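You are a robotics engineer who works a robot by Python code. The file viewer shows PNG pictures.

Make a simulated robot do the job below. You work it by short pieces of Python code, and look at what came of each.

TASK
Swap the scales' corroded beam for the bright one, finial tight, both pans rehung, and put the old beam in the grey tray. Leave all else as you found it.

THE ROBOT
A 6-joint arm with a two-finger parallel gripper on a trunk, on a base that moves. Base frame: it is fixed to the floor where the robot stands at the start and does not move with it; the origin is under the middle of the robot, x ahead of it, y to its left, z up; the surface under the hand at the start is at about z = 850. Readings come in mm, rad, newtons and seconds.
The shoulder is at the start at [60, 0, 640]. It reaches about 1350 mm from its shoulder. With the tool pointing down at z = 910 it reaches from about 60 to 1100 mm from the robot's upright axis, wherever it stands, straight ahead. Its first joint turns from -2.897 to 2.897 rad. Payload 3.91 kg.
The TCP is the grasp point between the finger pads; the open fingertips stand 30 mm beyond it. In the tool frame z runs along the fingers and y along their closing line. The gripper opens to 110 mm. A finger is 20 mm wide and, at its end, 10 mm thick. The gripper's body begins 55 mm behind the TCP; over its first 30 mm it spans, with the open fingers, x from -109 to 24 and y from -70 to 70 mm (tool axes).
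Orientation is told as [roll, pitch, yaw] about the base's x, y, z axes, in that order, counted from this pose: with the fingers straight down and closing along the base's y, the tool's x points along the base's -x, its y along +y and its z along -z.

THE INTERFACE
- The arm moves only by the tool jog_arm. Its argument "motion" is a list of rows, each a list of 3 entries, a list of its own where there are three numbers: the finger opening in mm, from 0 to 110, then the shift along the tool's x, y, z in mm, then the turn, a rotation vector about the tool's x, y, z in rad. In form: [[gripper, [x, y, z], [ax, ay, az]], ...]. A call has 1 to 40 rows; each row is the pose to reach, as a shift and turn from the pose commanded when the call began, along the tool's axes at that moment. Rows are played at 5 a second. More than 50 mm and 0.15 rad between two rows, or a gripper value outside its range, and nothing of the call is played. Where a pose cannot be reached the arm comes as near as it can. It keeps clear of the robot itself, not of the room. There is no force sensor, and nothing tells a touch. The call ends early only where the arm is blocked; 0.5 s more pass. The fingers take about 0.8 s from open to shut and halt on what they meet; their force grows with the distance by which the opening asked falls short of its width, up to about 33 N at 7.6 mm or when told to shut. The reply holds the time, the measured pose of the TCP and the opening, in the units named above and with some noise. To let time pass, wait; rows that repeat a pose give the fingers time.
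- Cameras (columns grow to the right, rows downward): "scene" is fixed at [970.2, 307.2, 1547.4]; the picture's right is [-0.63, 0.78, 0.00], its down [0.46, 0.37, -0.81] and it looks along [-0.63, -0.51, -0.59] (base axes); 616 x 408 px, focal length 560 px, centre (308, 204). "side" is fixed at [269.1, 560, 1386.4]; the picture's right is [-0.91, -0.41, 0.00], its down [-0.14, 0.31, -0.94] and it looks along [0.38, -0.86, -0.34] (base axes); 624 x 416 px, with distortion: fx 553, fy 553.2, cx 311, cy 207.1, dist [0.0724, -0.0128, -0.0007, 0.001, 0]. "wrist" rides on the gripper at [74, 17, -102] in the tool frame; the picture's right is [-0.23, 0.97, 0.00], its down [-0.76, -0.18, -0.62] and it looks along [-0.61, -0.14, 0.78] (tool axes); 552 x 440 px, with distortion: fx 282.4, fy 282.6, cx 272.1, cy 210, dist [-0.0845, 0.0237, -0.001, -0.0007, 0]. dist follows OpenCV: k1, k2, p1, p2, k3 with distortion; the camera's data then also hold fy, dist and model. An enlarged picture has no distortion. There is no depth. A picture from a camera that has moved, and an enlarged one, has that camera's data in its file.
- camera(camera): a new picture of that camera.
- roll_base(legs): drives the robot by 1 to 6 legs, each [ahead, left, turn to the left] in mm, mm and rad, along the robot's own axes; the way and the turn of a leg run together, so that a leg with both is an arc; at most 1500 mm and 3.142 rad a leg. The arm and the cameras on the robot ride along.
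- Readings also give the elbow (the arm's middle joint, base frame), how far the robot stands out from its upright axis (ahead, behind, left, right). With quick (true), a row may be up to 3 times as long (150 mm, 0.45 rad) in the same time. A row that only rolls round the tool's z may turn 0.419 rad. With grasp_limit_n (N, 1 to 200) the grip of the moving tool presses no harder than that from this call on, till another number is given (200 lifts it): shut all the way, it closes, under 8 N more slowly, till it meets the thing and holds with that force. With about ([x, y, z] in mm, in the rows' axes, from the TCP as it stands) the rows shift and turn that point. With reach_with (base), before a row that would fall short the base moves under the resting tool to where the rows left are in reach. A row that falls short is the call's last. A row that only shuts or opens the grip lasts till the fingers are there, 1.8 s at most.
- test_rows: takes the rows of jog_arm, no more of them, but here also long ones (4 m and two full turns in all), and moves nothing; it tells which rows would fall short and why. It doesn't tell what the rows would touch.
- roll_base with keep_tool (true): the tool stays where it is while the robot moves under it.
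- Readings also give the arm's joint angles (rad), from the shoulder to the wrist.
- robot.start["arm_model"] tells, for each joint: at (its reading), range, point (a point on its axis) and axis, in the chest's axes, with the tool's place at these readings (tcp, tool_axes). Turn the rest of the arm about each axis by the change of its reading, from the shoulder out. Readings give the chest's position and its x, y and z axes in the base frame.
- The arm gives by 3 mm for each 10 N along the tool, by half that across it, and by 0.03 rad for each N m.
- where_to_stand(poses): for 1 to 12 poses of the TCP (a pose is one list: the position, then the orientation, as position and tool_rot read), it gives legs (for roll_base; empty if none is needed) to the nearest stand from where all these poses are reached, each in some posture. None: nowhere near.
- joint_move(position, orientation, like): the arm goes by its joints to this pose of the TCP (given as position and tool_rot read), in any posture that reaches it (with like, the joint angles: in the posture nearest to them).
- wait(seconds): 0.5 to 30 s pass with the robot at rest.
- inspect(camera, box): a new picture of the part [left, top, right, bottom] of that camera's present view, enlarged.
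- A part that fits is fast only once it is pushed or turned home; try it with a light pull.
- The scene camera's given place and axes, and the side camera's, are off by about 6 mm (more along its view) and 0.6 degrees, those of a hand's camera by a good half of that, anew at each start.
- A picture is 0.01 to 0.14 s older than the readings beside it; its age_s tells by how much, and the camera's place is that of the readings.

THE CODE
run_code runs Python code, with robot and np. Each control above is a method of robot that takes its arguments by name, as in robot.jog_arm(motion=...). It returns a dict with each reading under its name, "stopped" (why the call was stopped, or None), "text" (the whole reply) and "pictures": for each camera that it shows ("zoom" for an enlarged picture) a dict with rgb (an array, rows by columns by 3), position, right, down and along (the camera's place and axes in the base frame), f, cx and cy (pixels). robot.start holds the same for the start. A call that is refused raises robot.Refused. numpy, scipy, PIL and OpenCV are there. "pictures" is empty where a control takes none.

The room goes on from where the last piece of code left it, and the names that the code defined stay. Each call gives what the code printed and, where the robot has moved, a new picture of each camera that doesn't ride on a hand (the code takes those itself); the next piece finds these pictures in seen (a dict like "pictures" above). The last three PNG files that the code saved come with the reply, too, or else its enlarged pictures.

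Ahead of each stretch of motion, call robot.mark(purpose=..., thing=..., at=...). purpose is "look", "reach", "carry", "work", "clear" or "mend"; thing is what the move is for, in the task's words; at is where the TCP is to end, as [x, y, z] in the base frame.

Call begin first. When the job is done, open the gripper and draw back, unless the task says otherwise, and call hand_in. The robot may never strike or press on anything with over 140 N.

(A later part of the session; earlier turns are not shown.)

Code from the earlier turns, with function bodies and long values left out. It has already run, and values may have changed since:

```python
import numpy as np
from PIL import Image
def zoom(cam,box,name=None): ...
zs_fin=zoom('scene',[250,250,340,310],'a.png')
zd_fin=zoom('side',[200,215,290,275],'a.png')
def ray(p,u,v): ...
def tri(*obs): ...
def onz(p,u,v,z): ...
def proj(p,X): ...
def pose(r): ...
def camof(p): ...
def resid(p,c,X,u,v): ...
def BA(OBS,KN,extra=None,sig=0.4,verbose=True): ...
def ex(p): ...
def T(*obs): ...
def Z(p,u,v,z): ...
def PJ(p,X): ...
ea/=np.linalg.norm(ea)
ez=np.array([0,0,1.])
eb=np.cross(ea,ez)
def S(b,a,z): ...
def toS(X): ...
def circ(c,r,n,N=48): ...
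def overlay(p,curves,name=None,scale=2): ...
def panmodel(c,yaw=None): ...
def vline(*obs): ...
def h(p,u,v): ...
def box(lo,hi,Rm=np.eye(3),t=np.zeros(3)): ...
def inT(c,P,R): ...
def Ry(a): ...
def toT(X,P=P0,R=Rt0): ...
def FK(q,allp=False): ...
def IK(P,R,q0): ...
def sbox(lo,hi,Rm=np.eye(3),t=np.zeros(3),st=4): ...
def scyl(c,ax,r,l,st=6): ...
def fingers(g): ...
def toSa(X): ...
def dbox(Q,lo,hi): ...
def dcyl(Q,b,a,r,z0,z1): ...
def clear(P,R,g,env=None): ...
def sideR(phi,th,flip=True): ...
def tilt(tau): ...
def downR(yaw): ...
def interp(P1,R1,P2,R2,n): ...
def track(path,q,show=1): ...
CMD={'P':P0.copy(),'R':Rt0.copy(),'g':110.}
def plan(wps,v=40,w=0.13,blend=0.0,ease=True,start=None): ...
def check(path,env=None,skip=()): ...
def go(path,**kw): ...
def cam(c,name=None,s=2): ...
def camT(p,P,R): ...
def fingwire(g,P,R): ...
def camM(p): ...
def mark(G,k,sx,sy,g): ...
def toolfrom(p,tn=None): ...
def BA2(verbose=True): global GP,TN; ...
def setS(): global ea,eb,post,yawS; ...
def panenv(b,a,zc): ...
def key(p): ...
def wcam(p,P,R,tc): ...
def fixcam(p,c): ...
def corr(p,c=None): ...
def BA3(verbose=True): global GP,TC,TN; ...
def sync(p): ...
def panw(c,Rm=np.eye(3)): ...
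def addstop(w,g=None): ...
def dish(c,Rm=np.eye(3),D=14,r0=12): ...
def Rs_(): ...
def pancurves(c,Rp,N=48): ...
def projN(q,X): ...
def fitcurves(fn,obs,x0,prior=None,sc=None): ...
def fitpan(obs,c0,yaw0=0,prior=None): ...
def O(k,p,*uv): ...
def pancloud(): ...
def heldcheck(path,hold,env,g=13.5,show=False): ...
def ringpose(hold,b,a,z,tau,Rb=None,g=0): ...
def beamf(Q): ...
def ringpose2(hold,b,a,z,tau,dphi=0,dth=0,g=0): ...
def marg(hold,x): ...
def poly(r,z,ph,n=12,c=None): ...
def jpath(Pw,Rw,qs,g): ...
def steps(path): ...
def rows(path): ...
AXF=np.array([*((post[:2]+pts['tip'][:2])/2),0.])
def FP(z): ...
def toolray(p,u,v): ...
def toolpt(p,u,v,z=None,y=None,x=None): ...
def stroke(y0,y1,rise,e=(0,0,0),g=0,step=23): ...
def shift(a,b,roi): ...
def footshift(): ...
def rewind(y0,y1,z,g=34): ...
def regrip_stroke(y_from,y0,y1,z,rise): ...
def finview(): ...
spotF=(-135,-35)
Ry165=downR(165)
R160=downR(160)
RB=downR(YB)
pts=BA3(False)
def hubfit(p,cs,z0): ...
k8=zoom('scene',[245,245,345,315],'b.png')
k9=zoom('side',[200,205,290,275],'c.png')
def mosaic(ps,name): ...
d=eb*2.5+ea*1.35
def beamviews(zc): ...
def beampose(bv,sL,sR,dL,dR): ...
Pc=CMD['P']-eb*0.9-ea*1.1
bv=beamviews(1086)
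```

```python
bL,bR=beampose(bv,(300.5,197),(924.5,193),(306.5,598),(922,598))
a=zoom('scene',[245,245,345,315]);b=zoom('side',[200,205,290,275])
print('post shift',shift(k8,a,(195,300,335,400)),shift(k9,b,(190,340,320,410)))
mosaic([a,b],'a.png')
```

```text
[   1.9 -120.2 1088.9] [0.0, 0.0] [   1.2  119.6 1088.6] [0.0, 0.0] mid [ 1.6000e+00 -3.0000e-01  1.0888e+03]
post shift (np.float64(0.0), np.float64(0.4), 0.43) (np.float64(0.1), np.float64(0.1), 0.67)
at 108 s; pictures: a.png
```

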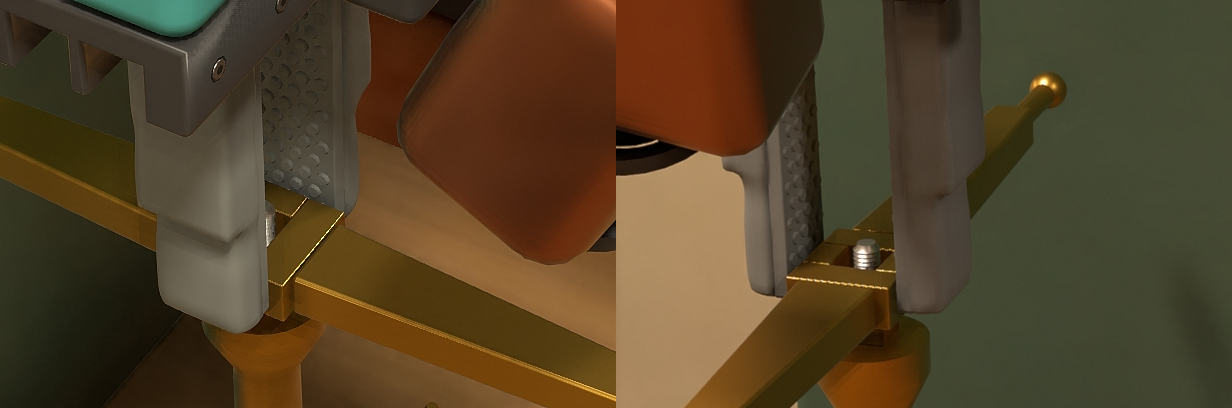

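```python
P_=CMD['P'].copy()
r=go([(P_+ez*1.6-eb*0.6,RB,0),(P_+ez*1.6-eb*1.3+ea*0.1,RB,0),(P_+ez*1.2-eb*1.9+ea*0.2,RB,0),(P_-ez*0.3-eb*1.9+ea*0.2,RB,0)])
bv=beamviews(1086);mosaic(list(bv.values()),'a.png')
k12=zoom('wrist',[240,135,315,205],'b.png')
```

```text
t 109.2 stopped None pos [629.4, -7.2, 1113.9] err [-0.1  0.3  1.3] [-0.0003  0.002   0.0041] gap 23.4 q [0.012, -0.038, 0.0, 1.536, 0.0, 1.642, -1.735]
at 109 s; pictures: scene, side, a.png, b.png
```

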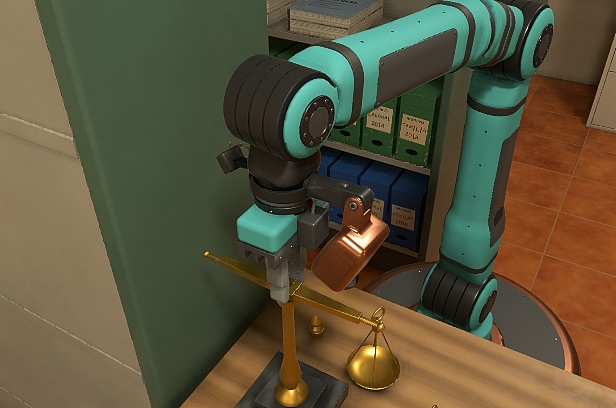

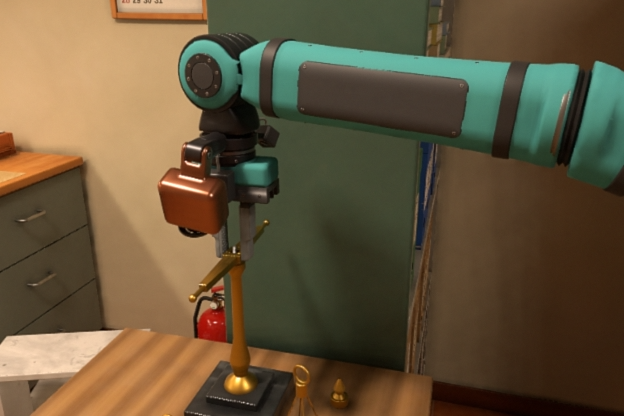

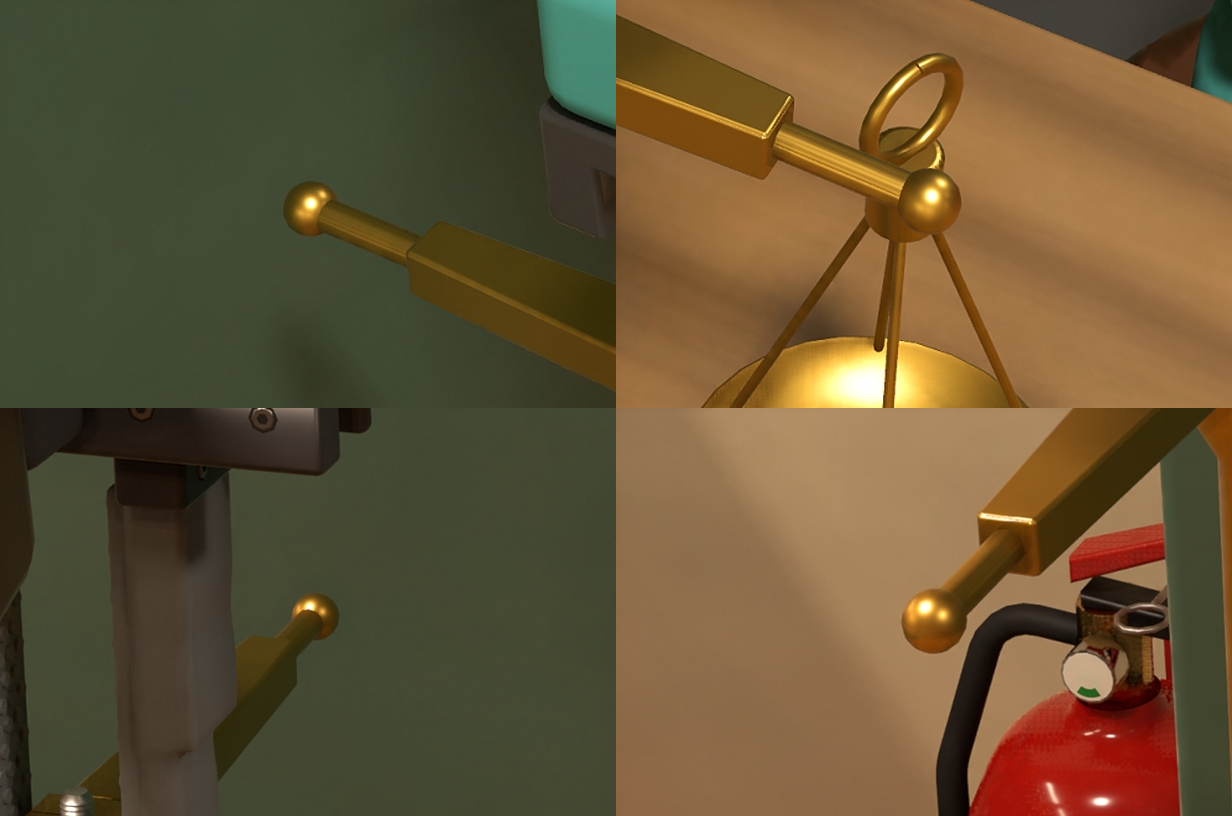

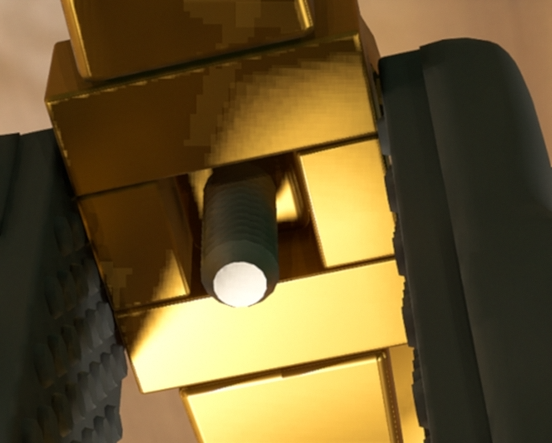

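```python
bL,bR=beampose(bv,(309.5,208),(929.5,201),(315.5,616),(934,621))
P_=CMD['P'].copy();dz=(bL[2]+bR[2])/2-1079.8+1.5
robot.mark(purpose='work',thing='bright beam',at=FP(1107).round(0).tolist())
r=go([(P_+eb*0.2-ez*dz*t,RB,0) for t in (0.3,0.65,0.9,1.0)])
bv=beamviews(1079.8);mosaic(list(bv.values()),'a.png')
print({n:PJ(p,S(0,-120 if n[1]=='L' else 120,1079.8)).round(1) for n,p in bv.items()})
k13=zoom('wrist',[240,135,315,205],'b.png')
```

```text
[ 1.0000e-01 -1.2020e+02  1.0851e+03] [0.0, 0.0] [-5.0000e-01  1.1990e+02  1.0852e+03] [0.0, 0.0] mid [-2.0000e-01 -1.0000e-01  1.0852e+03]
t 110.0 stopped None pos [628.7, -7.0, 1108.6] err [-1.   0.5  2.8] [-0.002  -0.0003  0.0041] gap 23.4 q [0.012, -0.04, 0.0, 1.546, -0.002, 1.63, -1.735]
{'sL': array([314.7, 201.8]), 'sR': array([310. , 206.8]), 'dL': array([316.5, 203.7]), 'dR': array([316.1, 208.2])}
at 110 s; pictures: scene, side, a.png, b.png
```

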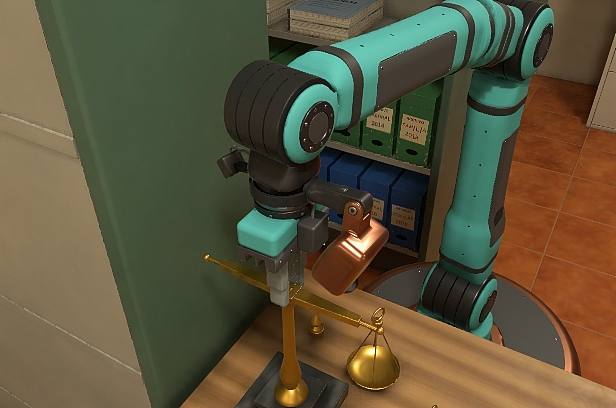

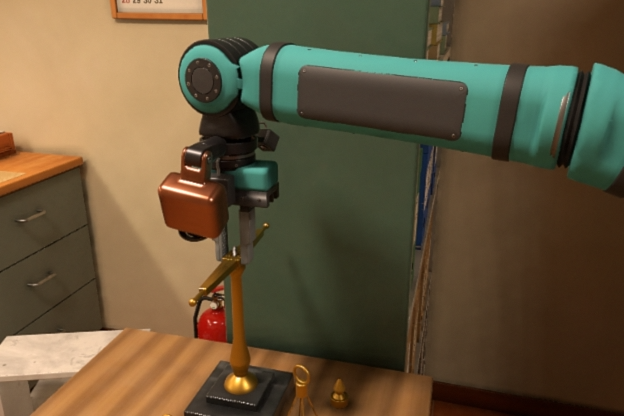

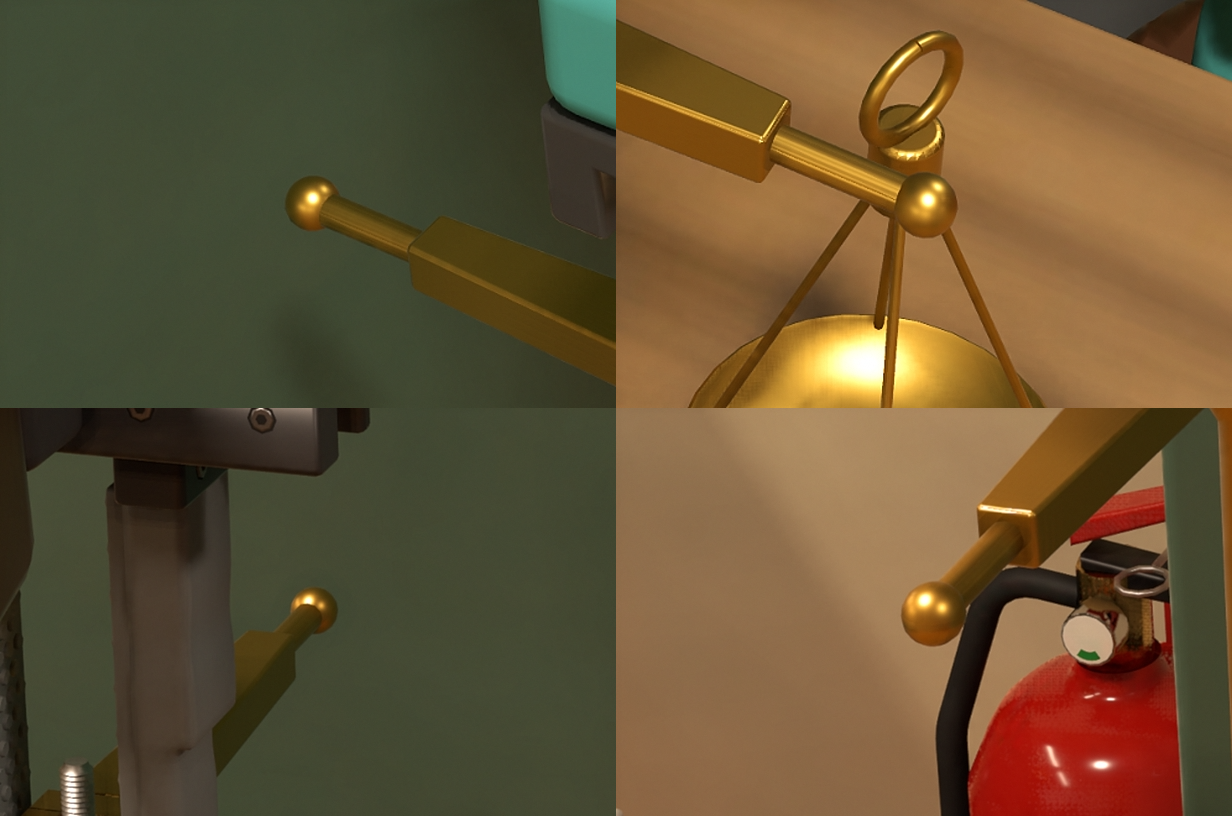

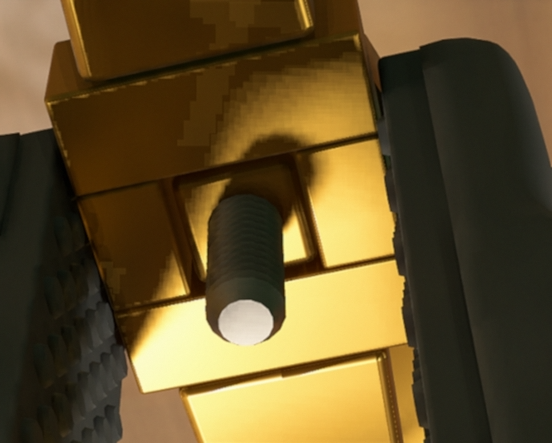

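```python
bL,bR=beampose(bv,(312,203),(926,205),(314,611),(933,614))
m1=zoom('scene',[286,297,346,352]);m2=zoom('side',[310,361,370,416]);mosaic([m1,m2],'a.png')
X=S(*spotF,894.6);print(PJ(m1,X),PJ(m2,X))
```

```text
[ 5.0000e-01 -1.2010e+02  1.0799e+03] [0.0, 0.0] [-1.0000e-01  1.1990e+02  1.0801e+03] [0.0, 0.0] mid [ 2.00e-01 -1.00e-01  1.08e+03]
[319.73750579 130.00390356] [308.6638932  137.69821817]
at 110 s; pictures: a.png
```

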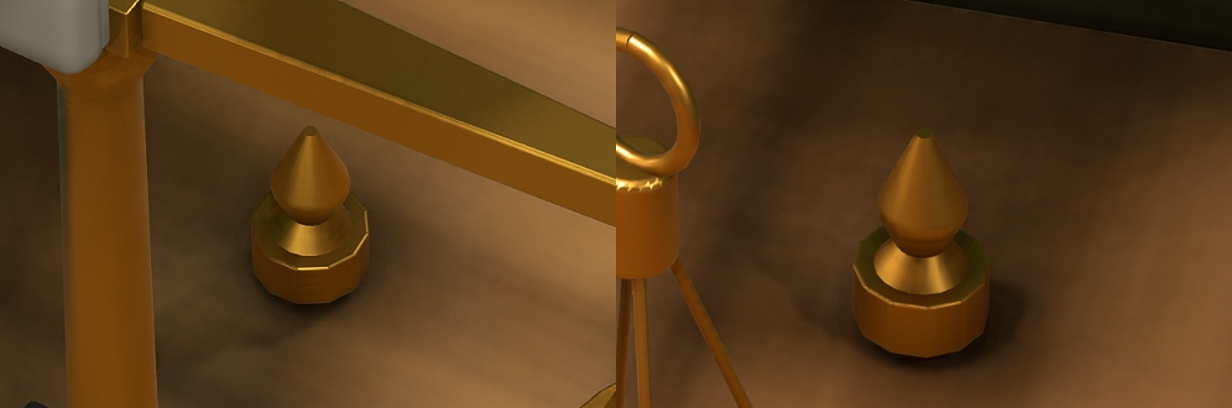

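```python
ft=T((m1,310,131),(m2,923-616,134));print(toS(ft[0]),ft[1])
for p,u,v in((m1,300,268),(m1,329,266),(m2,925-616,307),(m2,960-616,303)):
    X=Z(p,u,v,ft[0][2]-29.5)-ft[0];print(np.hypot(*X[:2]).round(1),(np.degrees(np.arctan2(X[1],X[0]))%30).round(1))
FT=ft[0].copy()
robot.mark(purpose='clear',thing='bright beam',at=FP(1148).round(0).tolist())
P_=CMD['P'].copy()
r=go([(P_+ez*1.5,RB,40)]+[(P_+ez*d,RB,40) for d in (6,20,38)])
CMD['P']=CMD['P']+[0,0,0.5]
robot.mark(purpose='reach',thing='finial',at=(FT-ez*10.3).round(0).tolist())
G=FT-ez*10.3;gs_=toS(G)
path=plan([(S(-60,-12,1152),downR(106),40),(S(-125,-28,1110),downR(130),40),(S(gs_[0],gs_[1],975),R160,40),(G+ez*14,R160,40)],v=36,blend=0.7)+[(G+ez*4,R160,40),(G,R160,38)]
check(path);print(steps(path))
r=go(path)
m3=zoom('wrist',[215,140,345,260],'a.png');m4=zoom('side',[290,340,400,416],'b.png')
```

```text
[-134.2  -36.9  893.9] [0.0, 0.0]
11.9 28.1
11.9 28.5
11.7 25.9
12.6 27.3
t 111.4 stopped None pos [629.9, -6.7, 1143.6] err [ 0.2  0.8 -0.2] [-0.0018 -0.0013  0.0011] gap 39.5 q [0.01, -0.03, 0.0, 1.471, -0.002, 1.698, -1.731]
rows 15 joint margin 0.07 max dq 0.14 q end [ 0.14 -0.22  0.    2.13  0.    1.23 -2.94] clear [('fing-table', 3.4), ('fing-post', 19.6), ('cam-wall', 27.1), ('fing-beam', 32.0), ('fing-panF', 39.5)]
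(np.float64(33.30115035488755), 0.12025415405931657)
t 115.0 stopped None pos [503.6, -64.3, 882.4] err [ 0.4  0.2 -1.2] [ 0.0014  0.0038 -0.0005] gap 37.8 q [0.147, -0.222, 0.0, 2.133, 0.002, 1.232, -2.939]
at 115 s; pictures: scene, side, a.png, b.png
```

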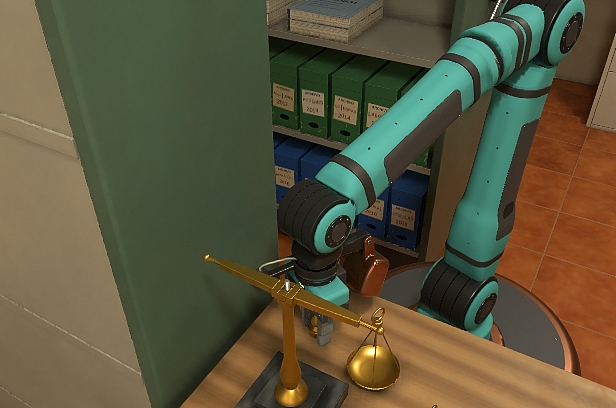

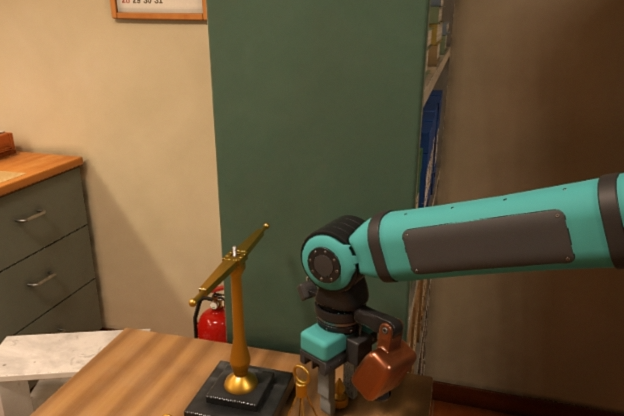

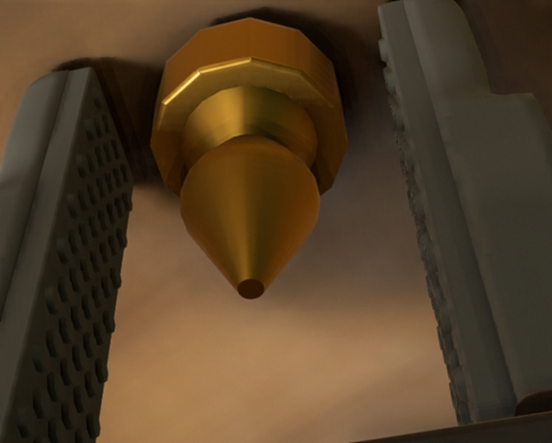

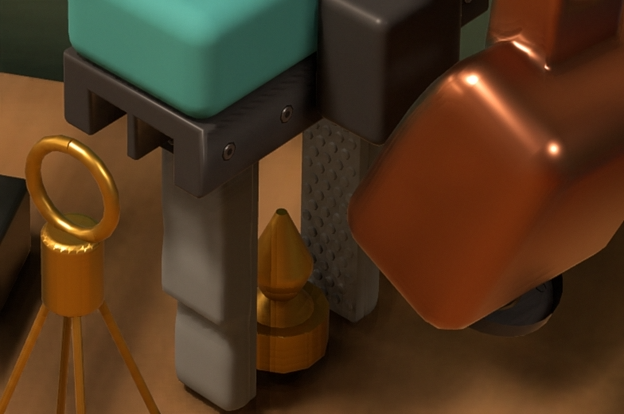

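```python
P_=CMD['P'].copy()
r=go([(P_,R160,0)])
m5=zoom('wrist',[215,140,345,260],'a.png')
robot.mark(purpose='carry',thing='finial',at=FP(1124).round(0).tolist())
H=FP(1134)
path=plan([(P_+ez*170,R160,0),(S(-120,-30,1135),downR(161),0),(S(-30,-7,1152),downR(164),0),(H+ez*14,Ry165,0)],v=38,blend=0.8)+[(H+ez*6,Ry165,0),(H+ez*1.5,Ry165,0),(H,Ry165,0)]
check([(P,R,25) for P,R,g in path]);print(steps(path))
r=go(path)
def finview2():
    a=zoom('side',[195,205,285,270]);c=zoom('scene',[245,245,335,305]);w=zoom('wrist',[215,120,345,260]);overlay(a,[],'a.png');overlay(c,[],'b.png');Image.fromarray(w['rgb']).save('c.png');return a,c,w
fa=finview2()
```

```text
t 115.6 stopped None pos [503.7, -63.9, 882.3] err [ 0.5  0.6 -1.3] [ 0.0082 -0.0009 -0.0005] gap 24.6 q [0.148, -0.223, 0.0, 2.135, 0.007, 1.227, -2.943]
rows 14 joint margin 0.07 max dq 0.08 q end [ 0.01 -0.02  0.    1.48  0.    1.68 -2.89] clear [('fing-post', 11.8), ('fing-beam', 19.4), ('fing-table', 24.2), ('cam-wall', 41.0), ('wrist-wall', 44.7)]
(np.float64(37.84232370455845), 0.02108077224498611)
t 118.7 stopped None pos [630.6, -7.5, 1135.0] err [0.1 0.6 1. ] [ 0.0068 -0.0018 -0.0018] gap 24.5 q [0.016, -0.031, 0.0, 1.485, 0.007, 1.682, -2.892]
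at 119 s; pictures: scene, side, a.png, b.png, c.png
```

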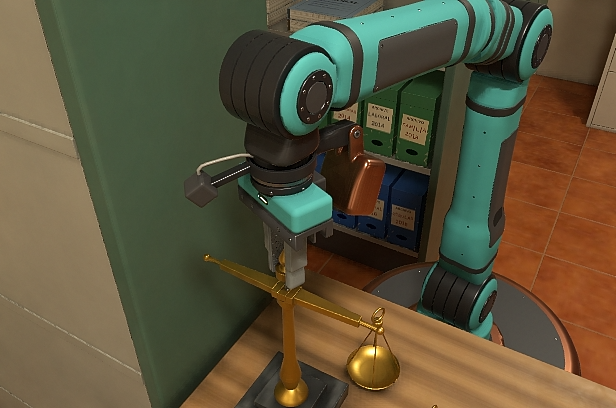

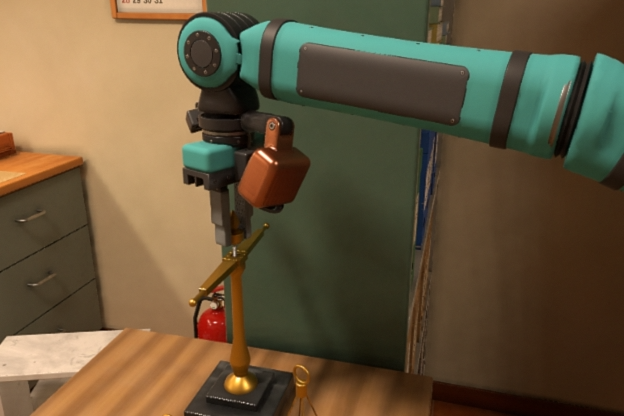

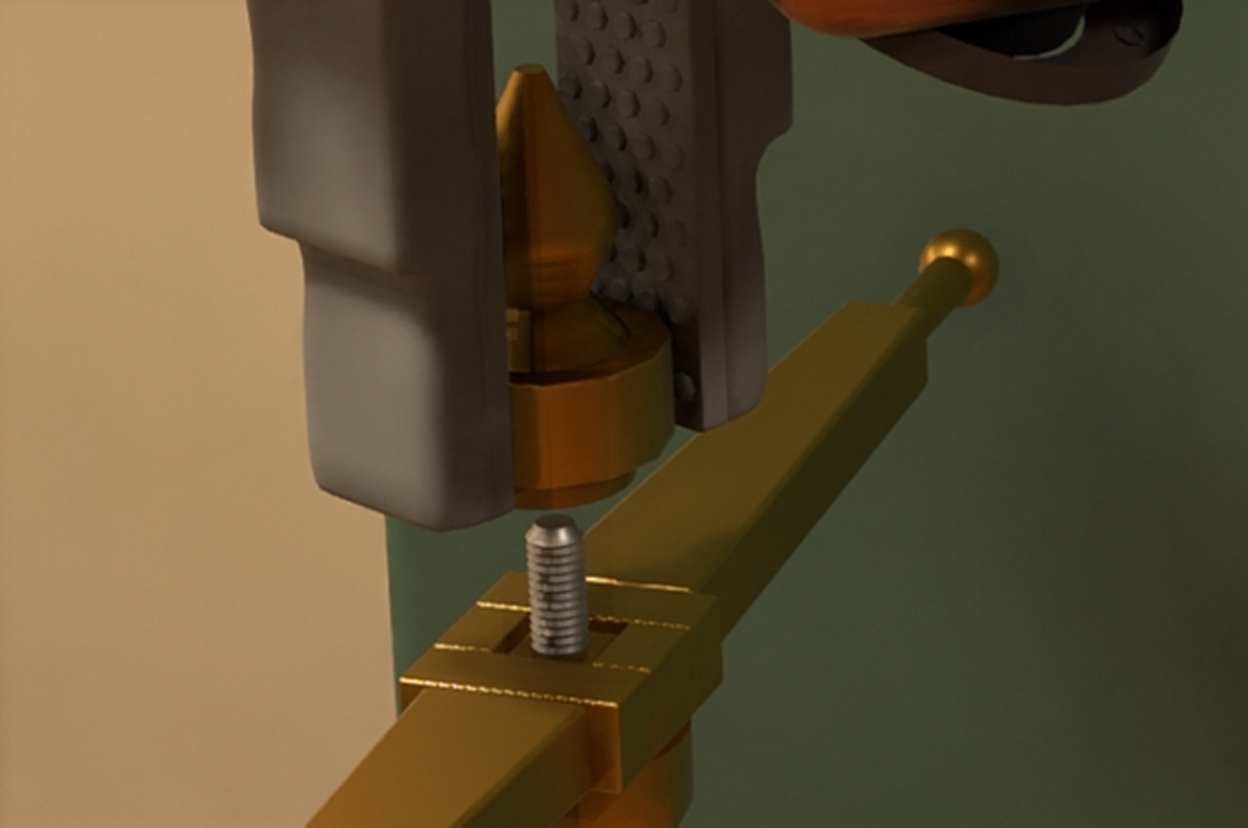

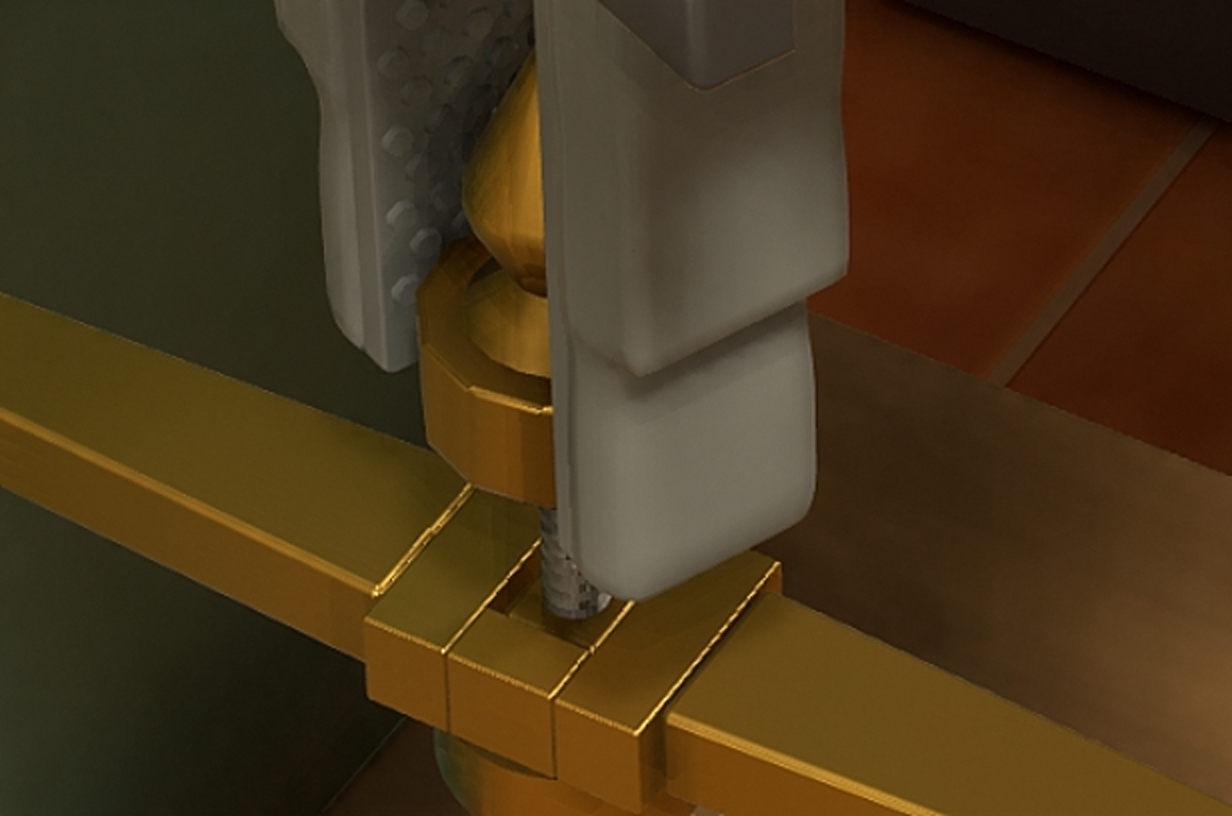

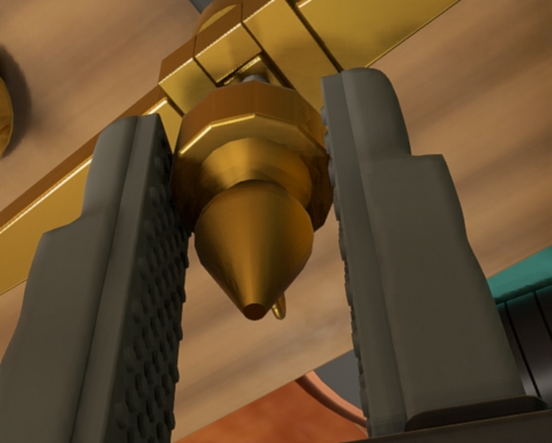

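```python
# reference shape from the start pictures
def fincurves(x,rn):
    c=x[:3]
    return {'tip':np.array([c,c]),'bulb':circ(c-ez*rn[3],rn[4],ez),'top':poly(rn[0],c[2]-rn[1],x[3],c=c),'bot':poly(rn[0],c[2]-rn[2],x[3],c=c)}
ref=O('tip',zs_fin,(492,139))+O('tip',zd_fin,(466,120))+O('top',zs_fin,(423,486),(497,500),(573,486),(630,446),(652,396))+O('top',zd_fin,(343,426),(365,450),(424,464),(499,463),(565,447))+O('bot',zs_fin,(424,577),(498,593),(572,580))+O('bot',zd_fin,(424,571),(499,571),(568,556))
x=fitcurves(lambda x:fincurves(x[:4],[*x[4:],18,8.5]),ref,np.array([*pts['tip'],7.5,12.8,29.3,40.]),None,[1,1,1,5,1,1,1]);print(toS(x[:3]),x[3:].round(2));RNUT=[*x[4:],18,8.5];TIP0=x[:3].copy()
obs=O('tip',fa[0],(530,69))+O('top',fa[1],(543,409),(474,390),(428,345))+O('bot',fa[1],(541,503),(476,484))+O('top',fa[0],(541,384),(612,374),(662,352))+O('bot',fa[0],(543,490),(613,478),(664,452))
x=fitcurves(lambda x:fincurves(x,RNUT),obs,np.array([*FP(1146),0.]),None,[1,1,1,5]);print(toS(x[:3]),x[3])
print('stud',toS(Z(*h(fa[0],553,522),1097)))
cv=list(fincurves(x,RNUT).values());overlay(fa[0],cv,'a.png');overlay(fa[1],cv,'b.png');
```

```text
rms 0.14 max 0.38
[-1.0000e-01  1.0000e-01  1.1288e+03] [ 4.78 12.72 29.39 40.17]
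rms 0.18 max 0.42
[-1.0000e-01  6.0000e-01  1.1473e+03] 0.8594686578182152
stud [ 9.000e-01 -1.400e+00  1.097e+03]
at 119 s; pictures: a.png, b.png
```

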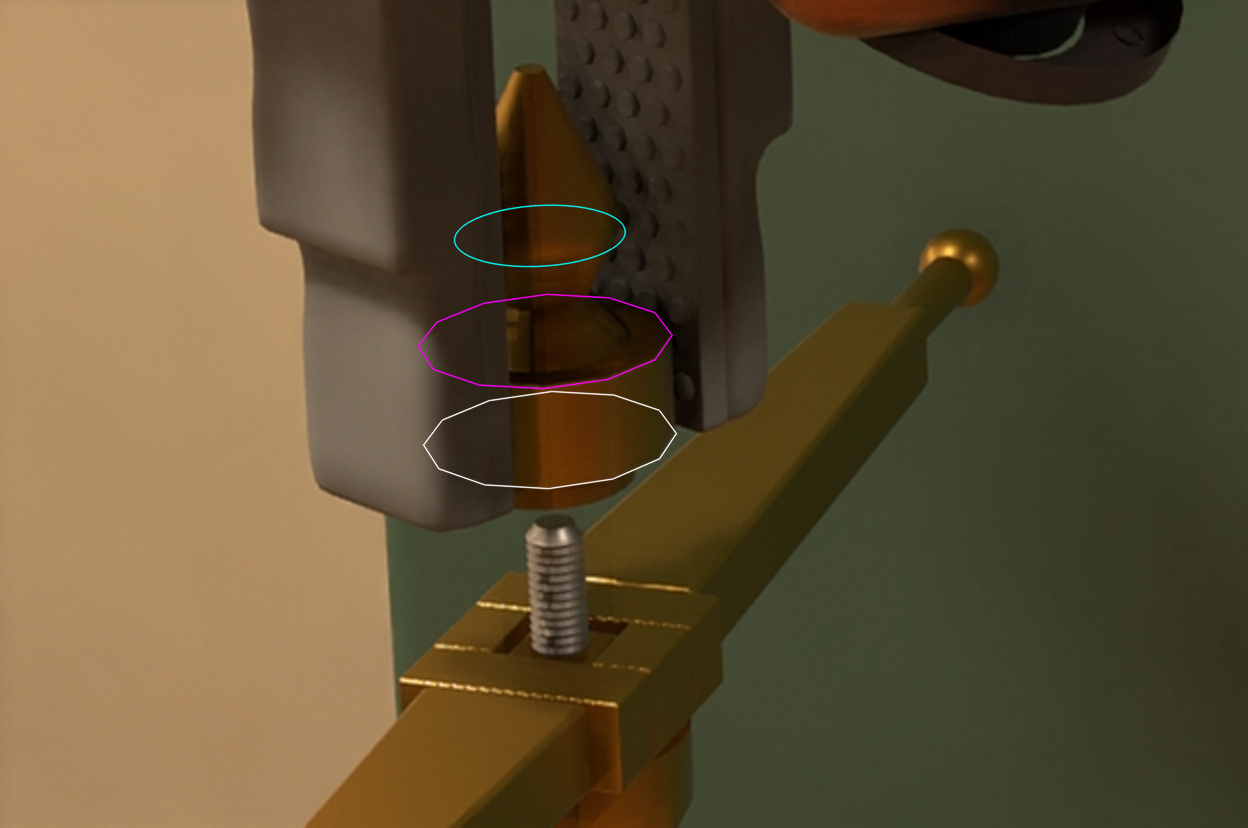

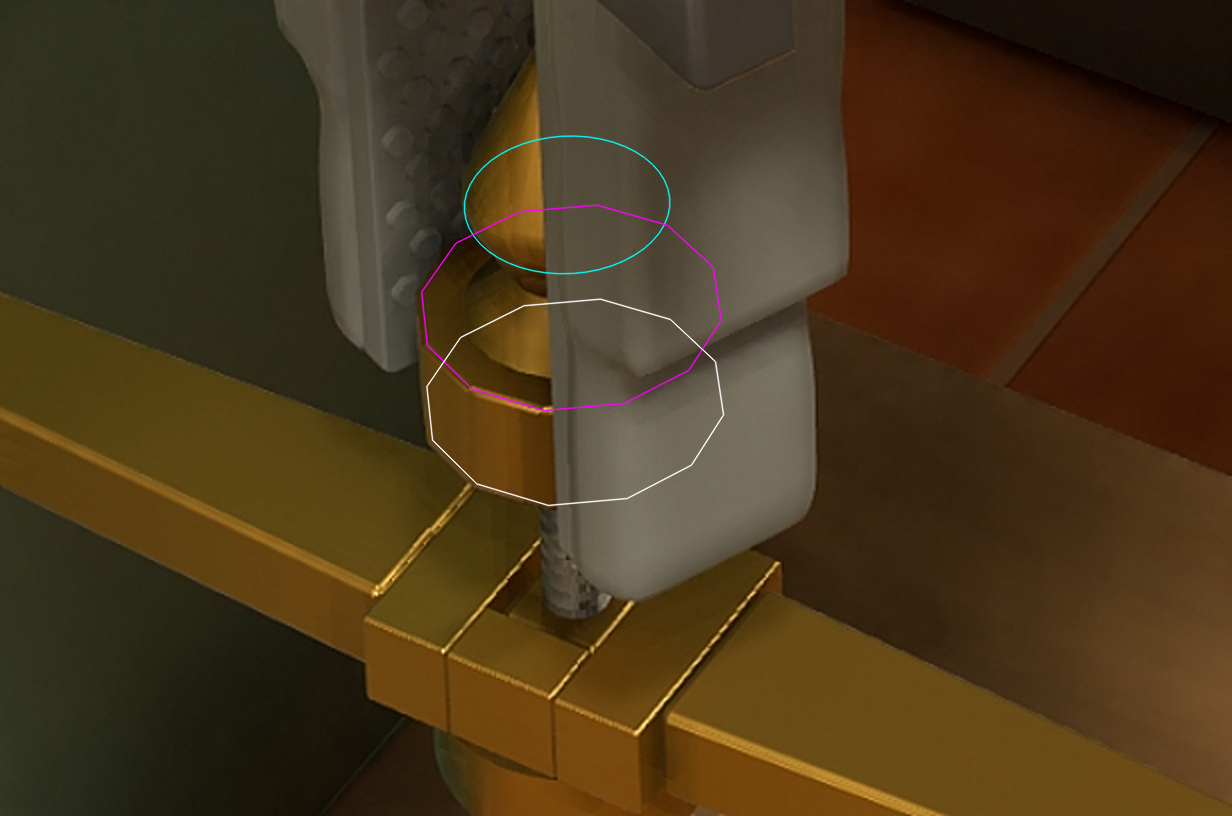

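```python
P_=CMD['P']-ea*0.3
r=go([(P_-ez*d,Ry165,0) for d in (2,4.5,6.5,8.2,9.8)])
def tipz(p,u,v):
    o,d=ray(corr(p),u,v);s=((AXF-o)[:2]@d[:2])/(d[:2]@d[:2]);X=o+d*s;return round(X[2]-1128.8,2),np.linalg.norm((X-AXF)[:2]).round(2)
fa=finview2()
```

```text
t 120.2 stopped None pos [629.3, -7.7, 1126.2] err [-1.2  0.7  2. ] [ 0.0068 -0.0018 -0.0018] gap 24.5 q [0.017, -0.035, 0.0, 1.51, 0.007, 1.663, -2.894]
at 120 s; pictures: scene, side, a.png, b.png, c.png
```

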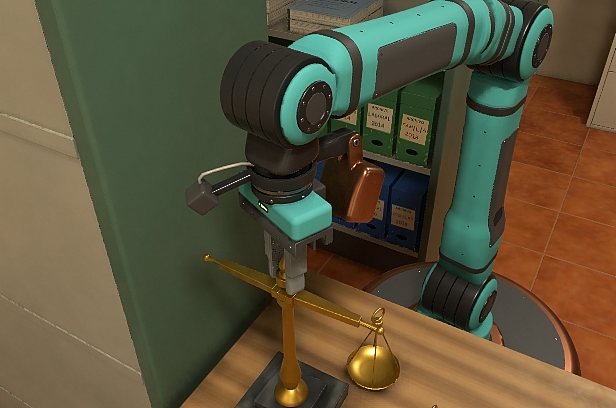

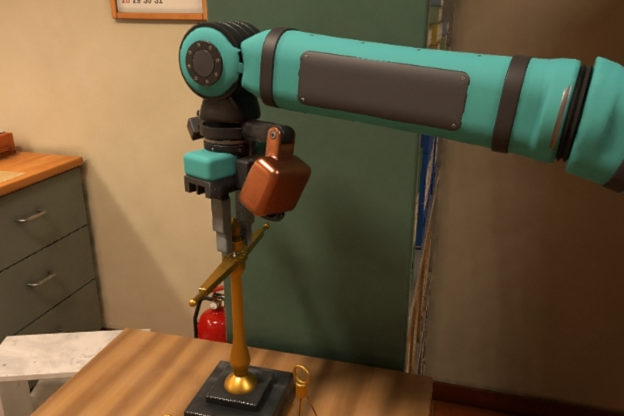

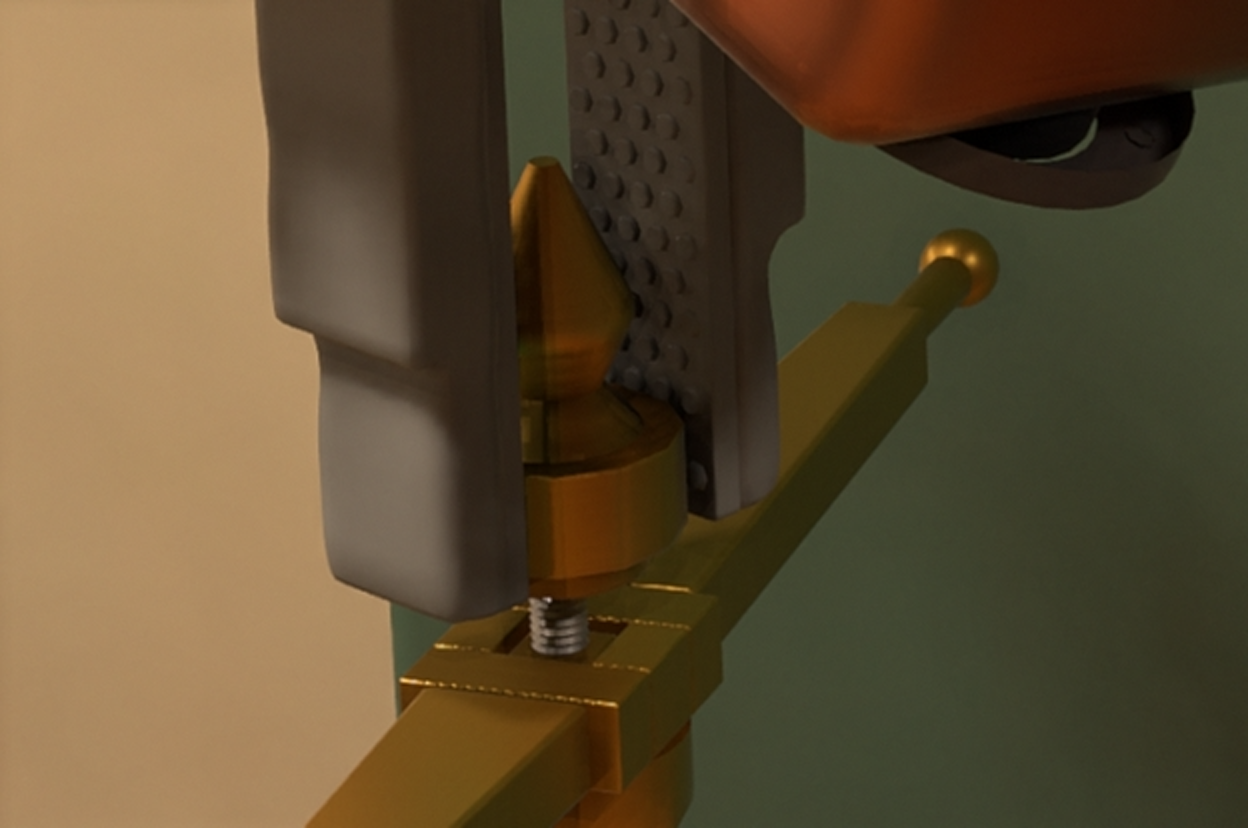

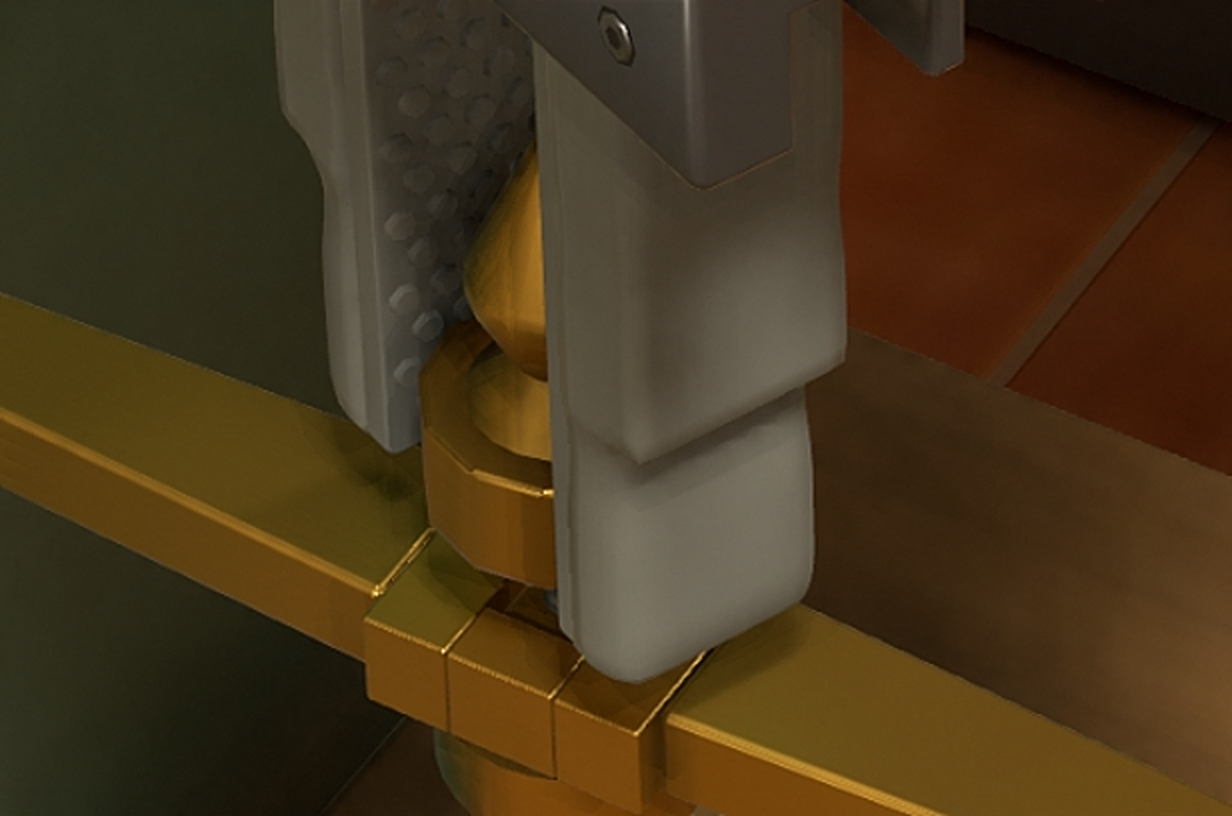

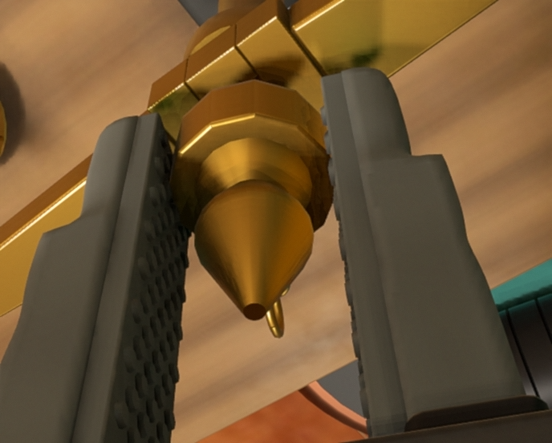

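```python
z_,e_=tipz(*h(fa[0],543,161));print(z_,e_)
robot.mark(purpose='work',thing='finial',at=FP(1117).round(0).tolist())
P_=CMD['P']+eb*0.3;dz=z_-3.0
r=go([(P_-ez*dz*t,Ry165,0) for t in (0.3,0.6,0.85,1)])
f0=zoom('side',[200,215,290,275],'a.png')
path=stroke(165,-165,-0.9,step=21)
r=go(path)
f1=zoom('side',[200,215,290,275],'b.png');f2=zoom('scene',[250,250,340,310],'c.png')
```

```text
8.16 0.54
t 121.3 stopped None pos [630.0, -8.1, 1121.8] err [-0.8  0.3  2.8] [ 0.0051 -0.0003 -0.0018] gap 24.5 q [0.017, -0.035, 0.0, 1.517, 0.005, 1.656, -2.894]
t 125.2 stopped None pos [629.5, -8.9, 1120.6] err [-1.3 -0.5  2.5] [0.0007 0.0012 0.0018] gap 24.5 q [0.014, -0.035, 0.0, 1.518, 0.0, 1.655, 2.862]
at 125 s; pictures: scene, side, a.png, b.png, c.png
```

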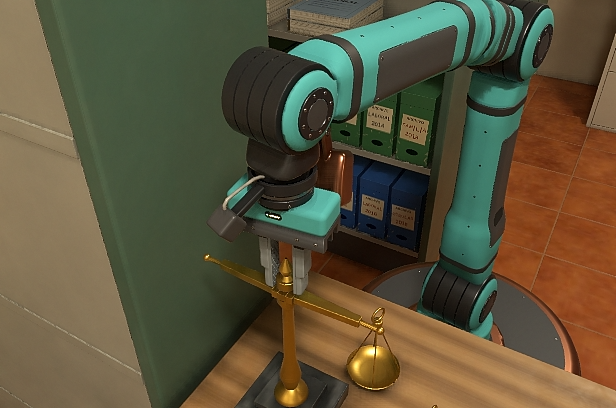

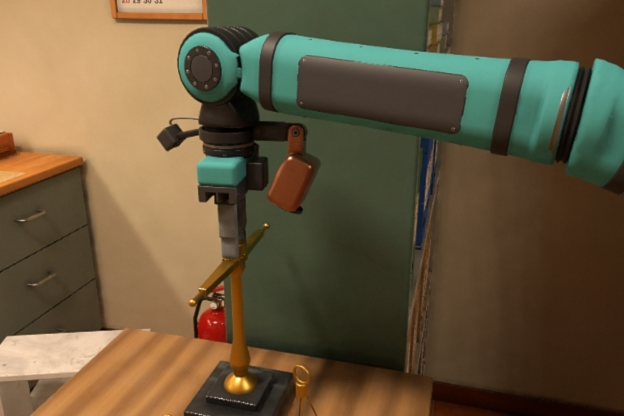

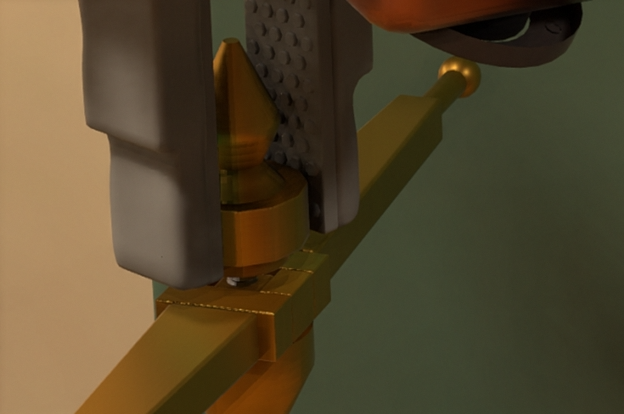

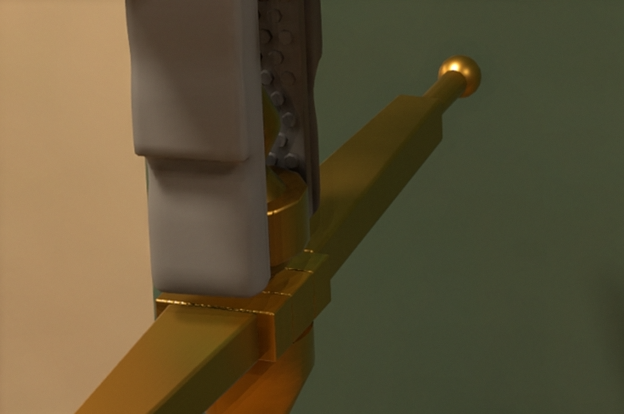

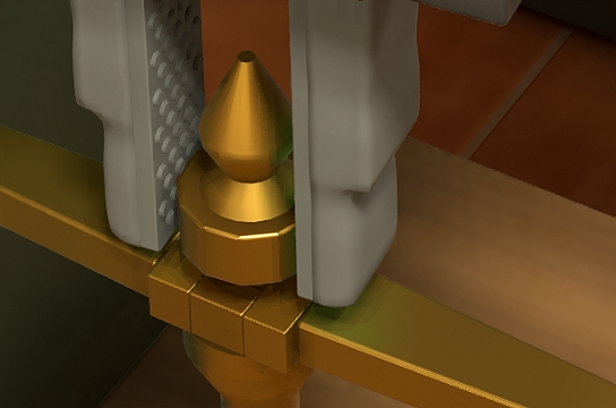

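```python
print(tipz(f0,231,39.5),tipz(f2,246,56),tipz(zs_fin,246,69),tipz(zd_fin,233,60))
AXC=np.array([CMD['P'][0],CMD['P'][1],0])
path=regrip_stroke(-165,165,-165,1119.2,-0.92)
r=go(path)
fv=finview()
```

```text
(np.float64(3.93), np.float64(0.15)) (np.float64(2.83), np.float64(0.19)) (np.float64(-0.03), np.float64(0.11)) (np.float64(-0.15), np.float64(0.03))
t 133.4 stopped None pos [630.5, -7.3, 1119.1] err [-0.3  1.1  0.8] [ 0.0005 -0.0019 -0.0072] gap 24.5 q [0.014, -0.037, 0.0, 1.524, 0.0, 1.649, 2.871]
at 133 s; pictures: scene, side, a.png, b.png, c.png
```

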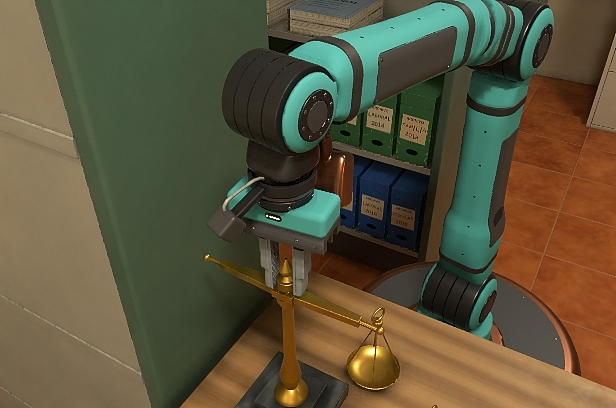

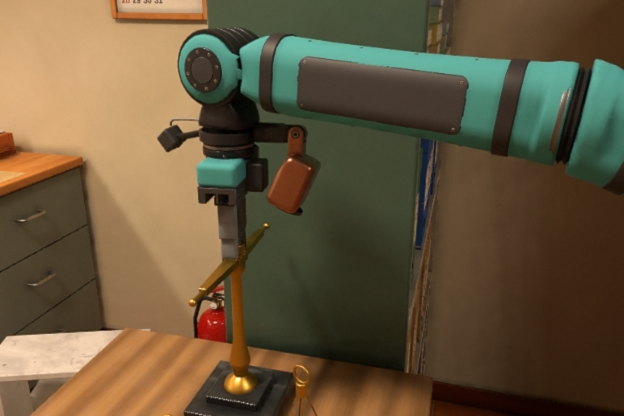

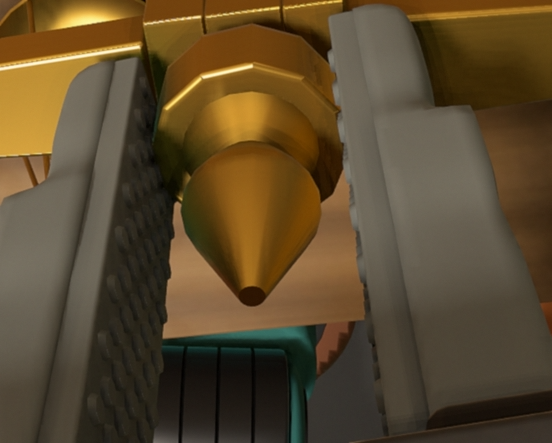

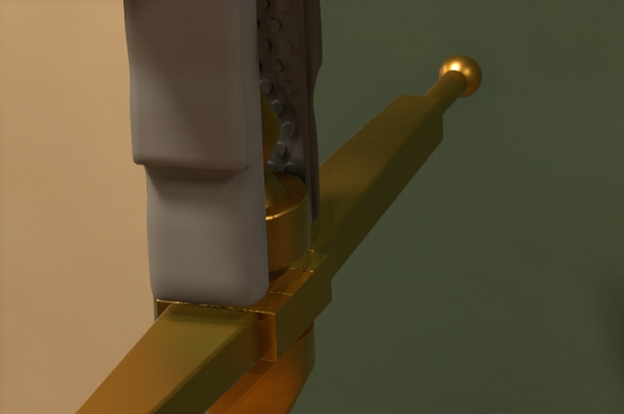

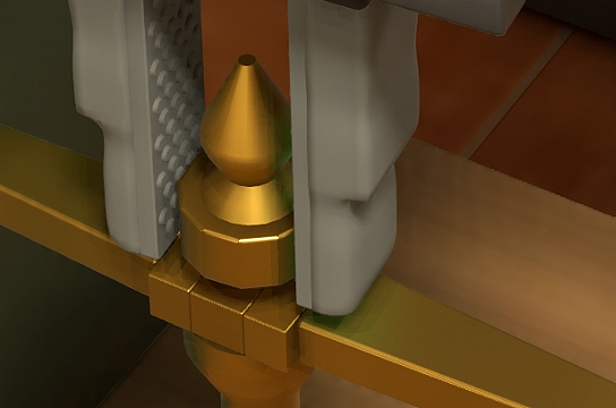

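```python
print(tipz(fv[2],246,59.5))
path=regrip_stroke(-165,165,-165,1118.7,-0.92)
r=go(path)
fv=finview()
```

```text
(np.float64(2.06), np.float64(0.17))
t 141.4 stopped None pos [629.5, -7.5, 1117.8] err [-1.3  0.9  0. ] [ 0.0039  0.001  -0.0002] gap 24.5 q [0.016, -0.037, 0.0, 1.525, 0.002, 1.649, 2.864]
at 141 s; pictures: scene, side, a.png, b.png, c.png
```

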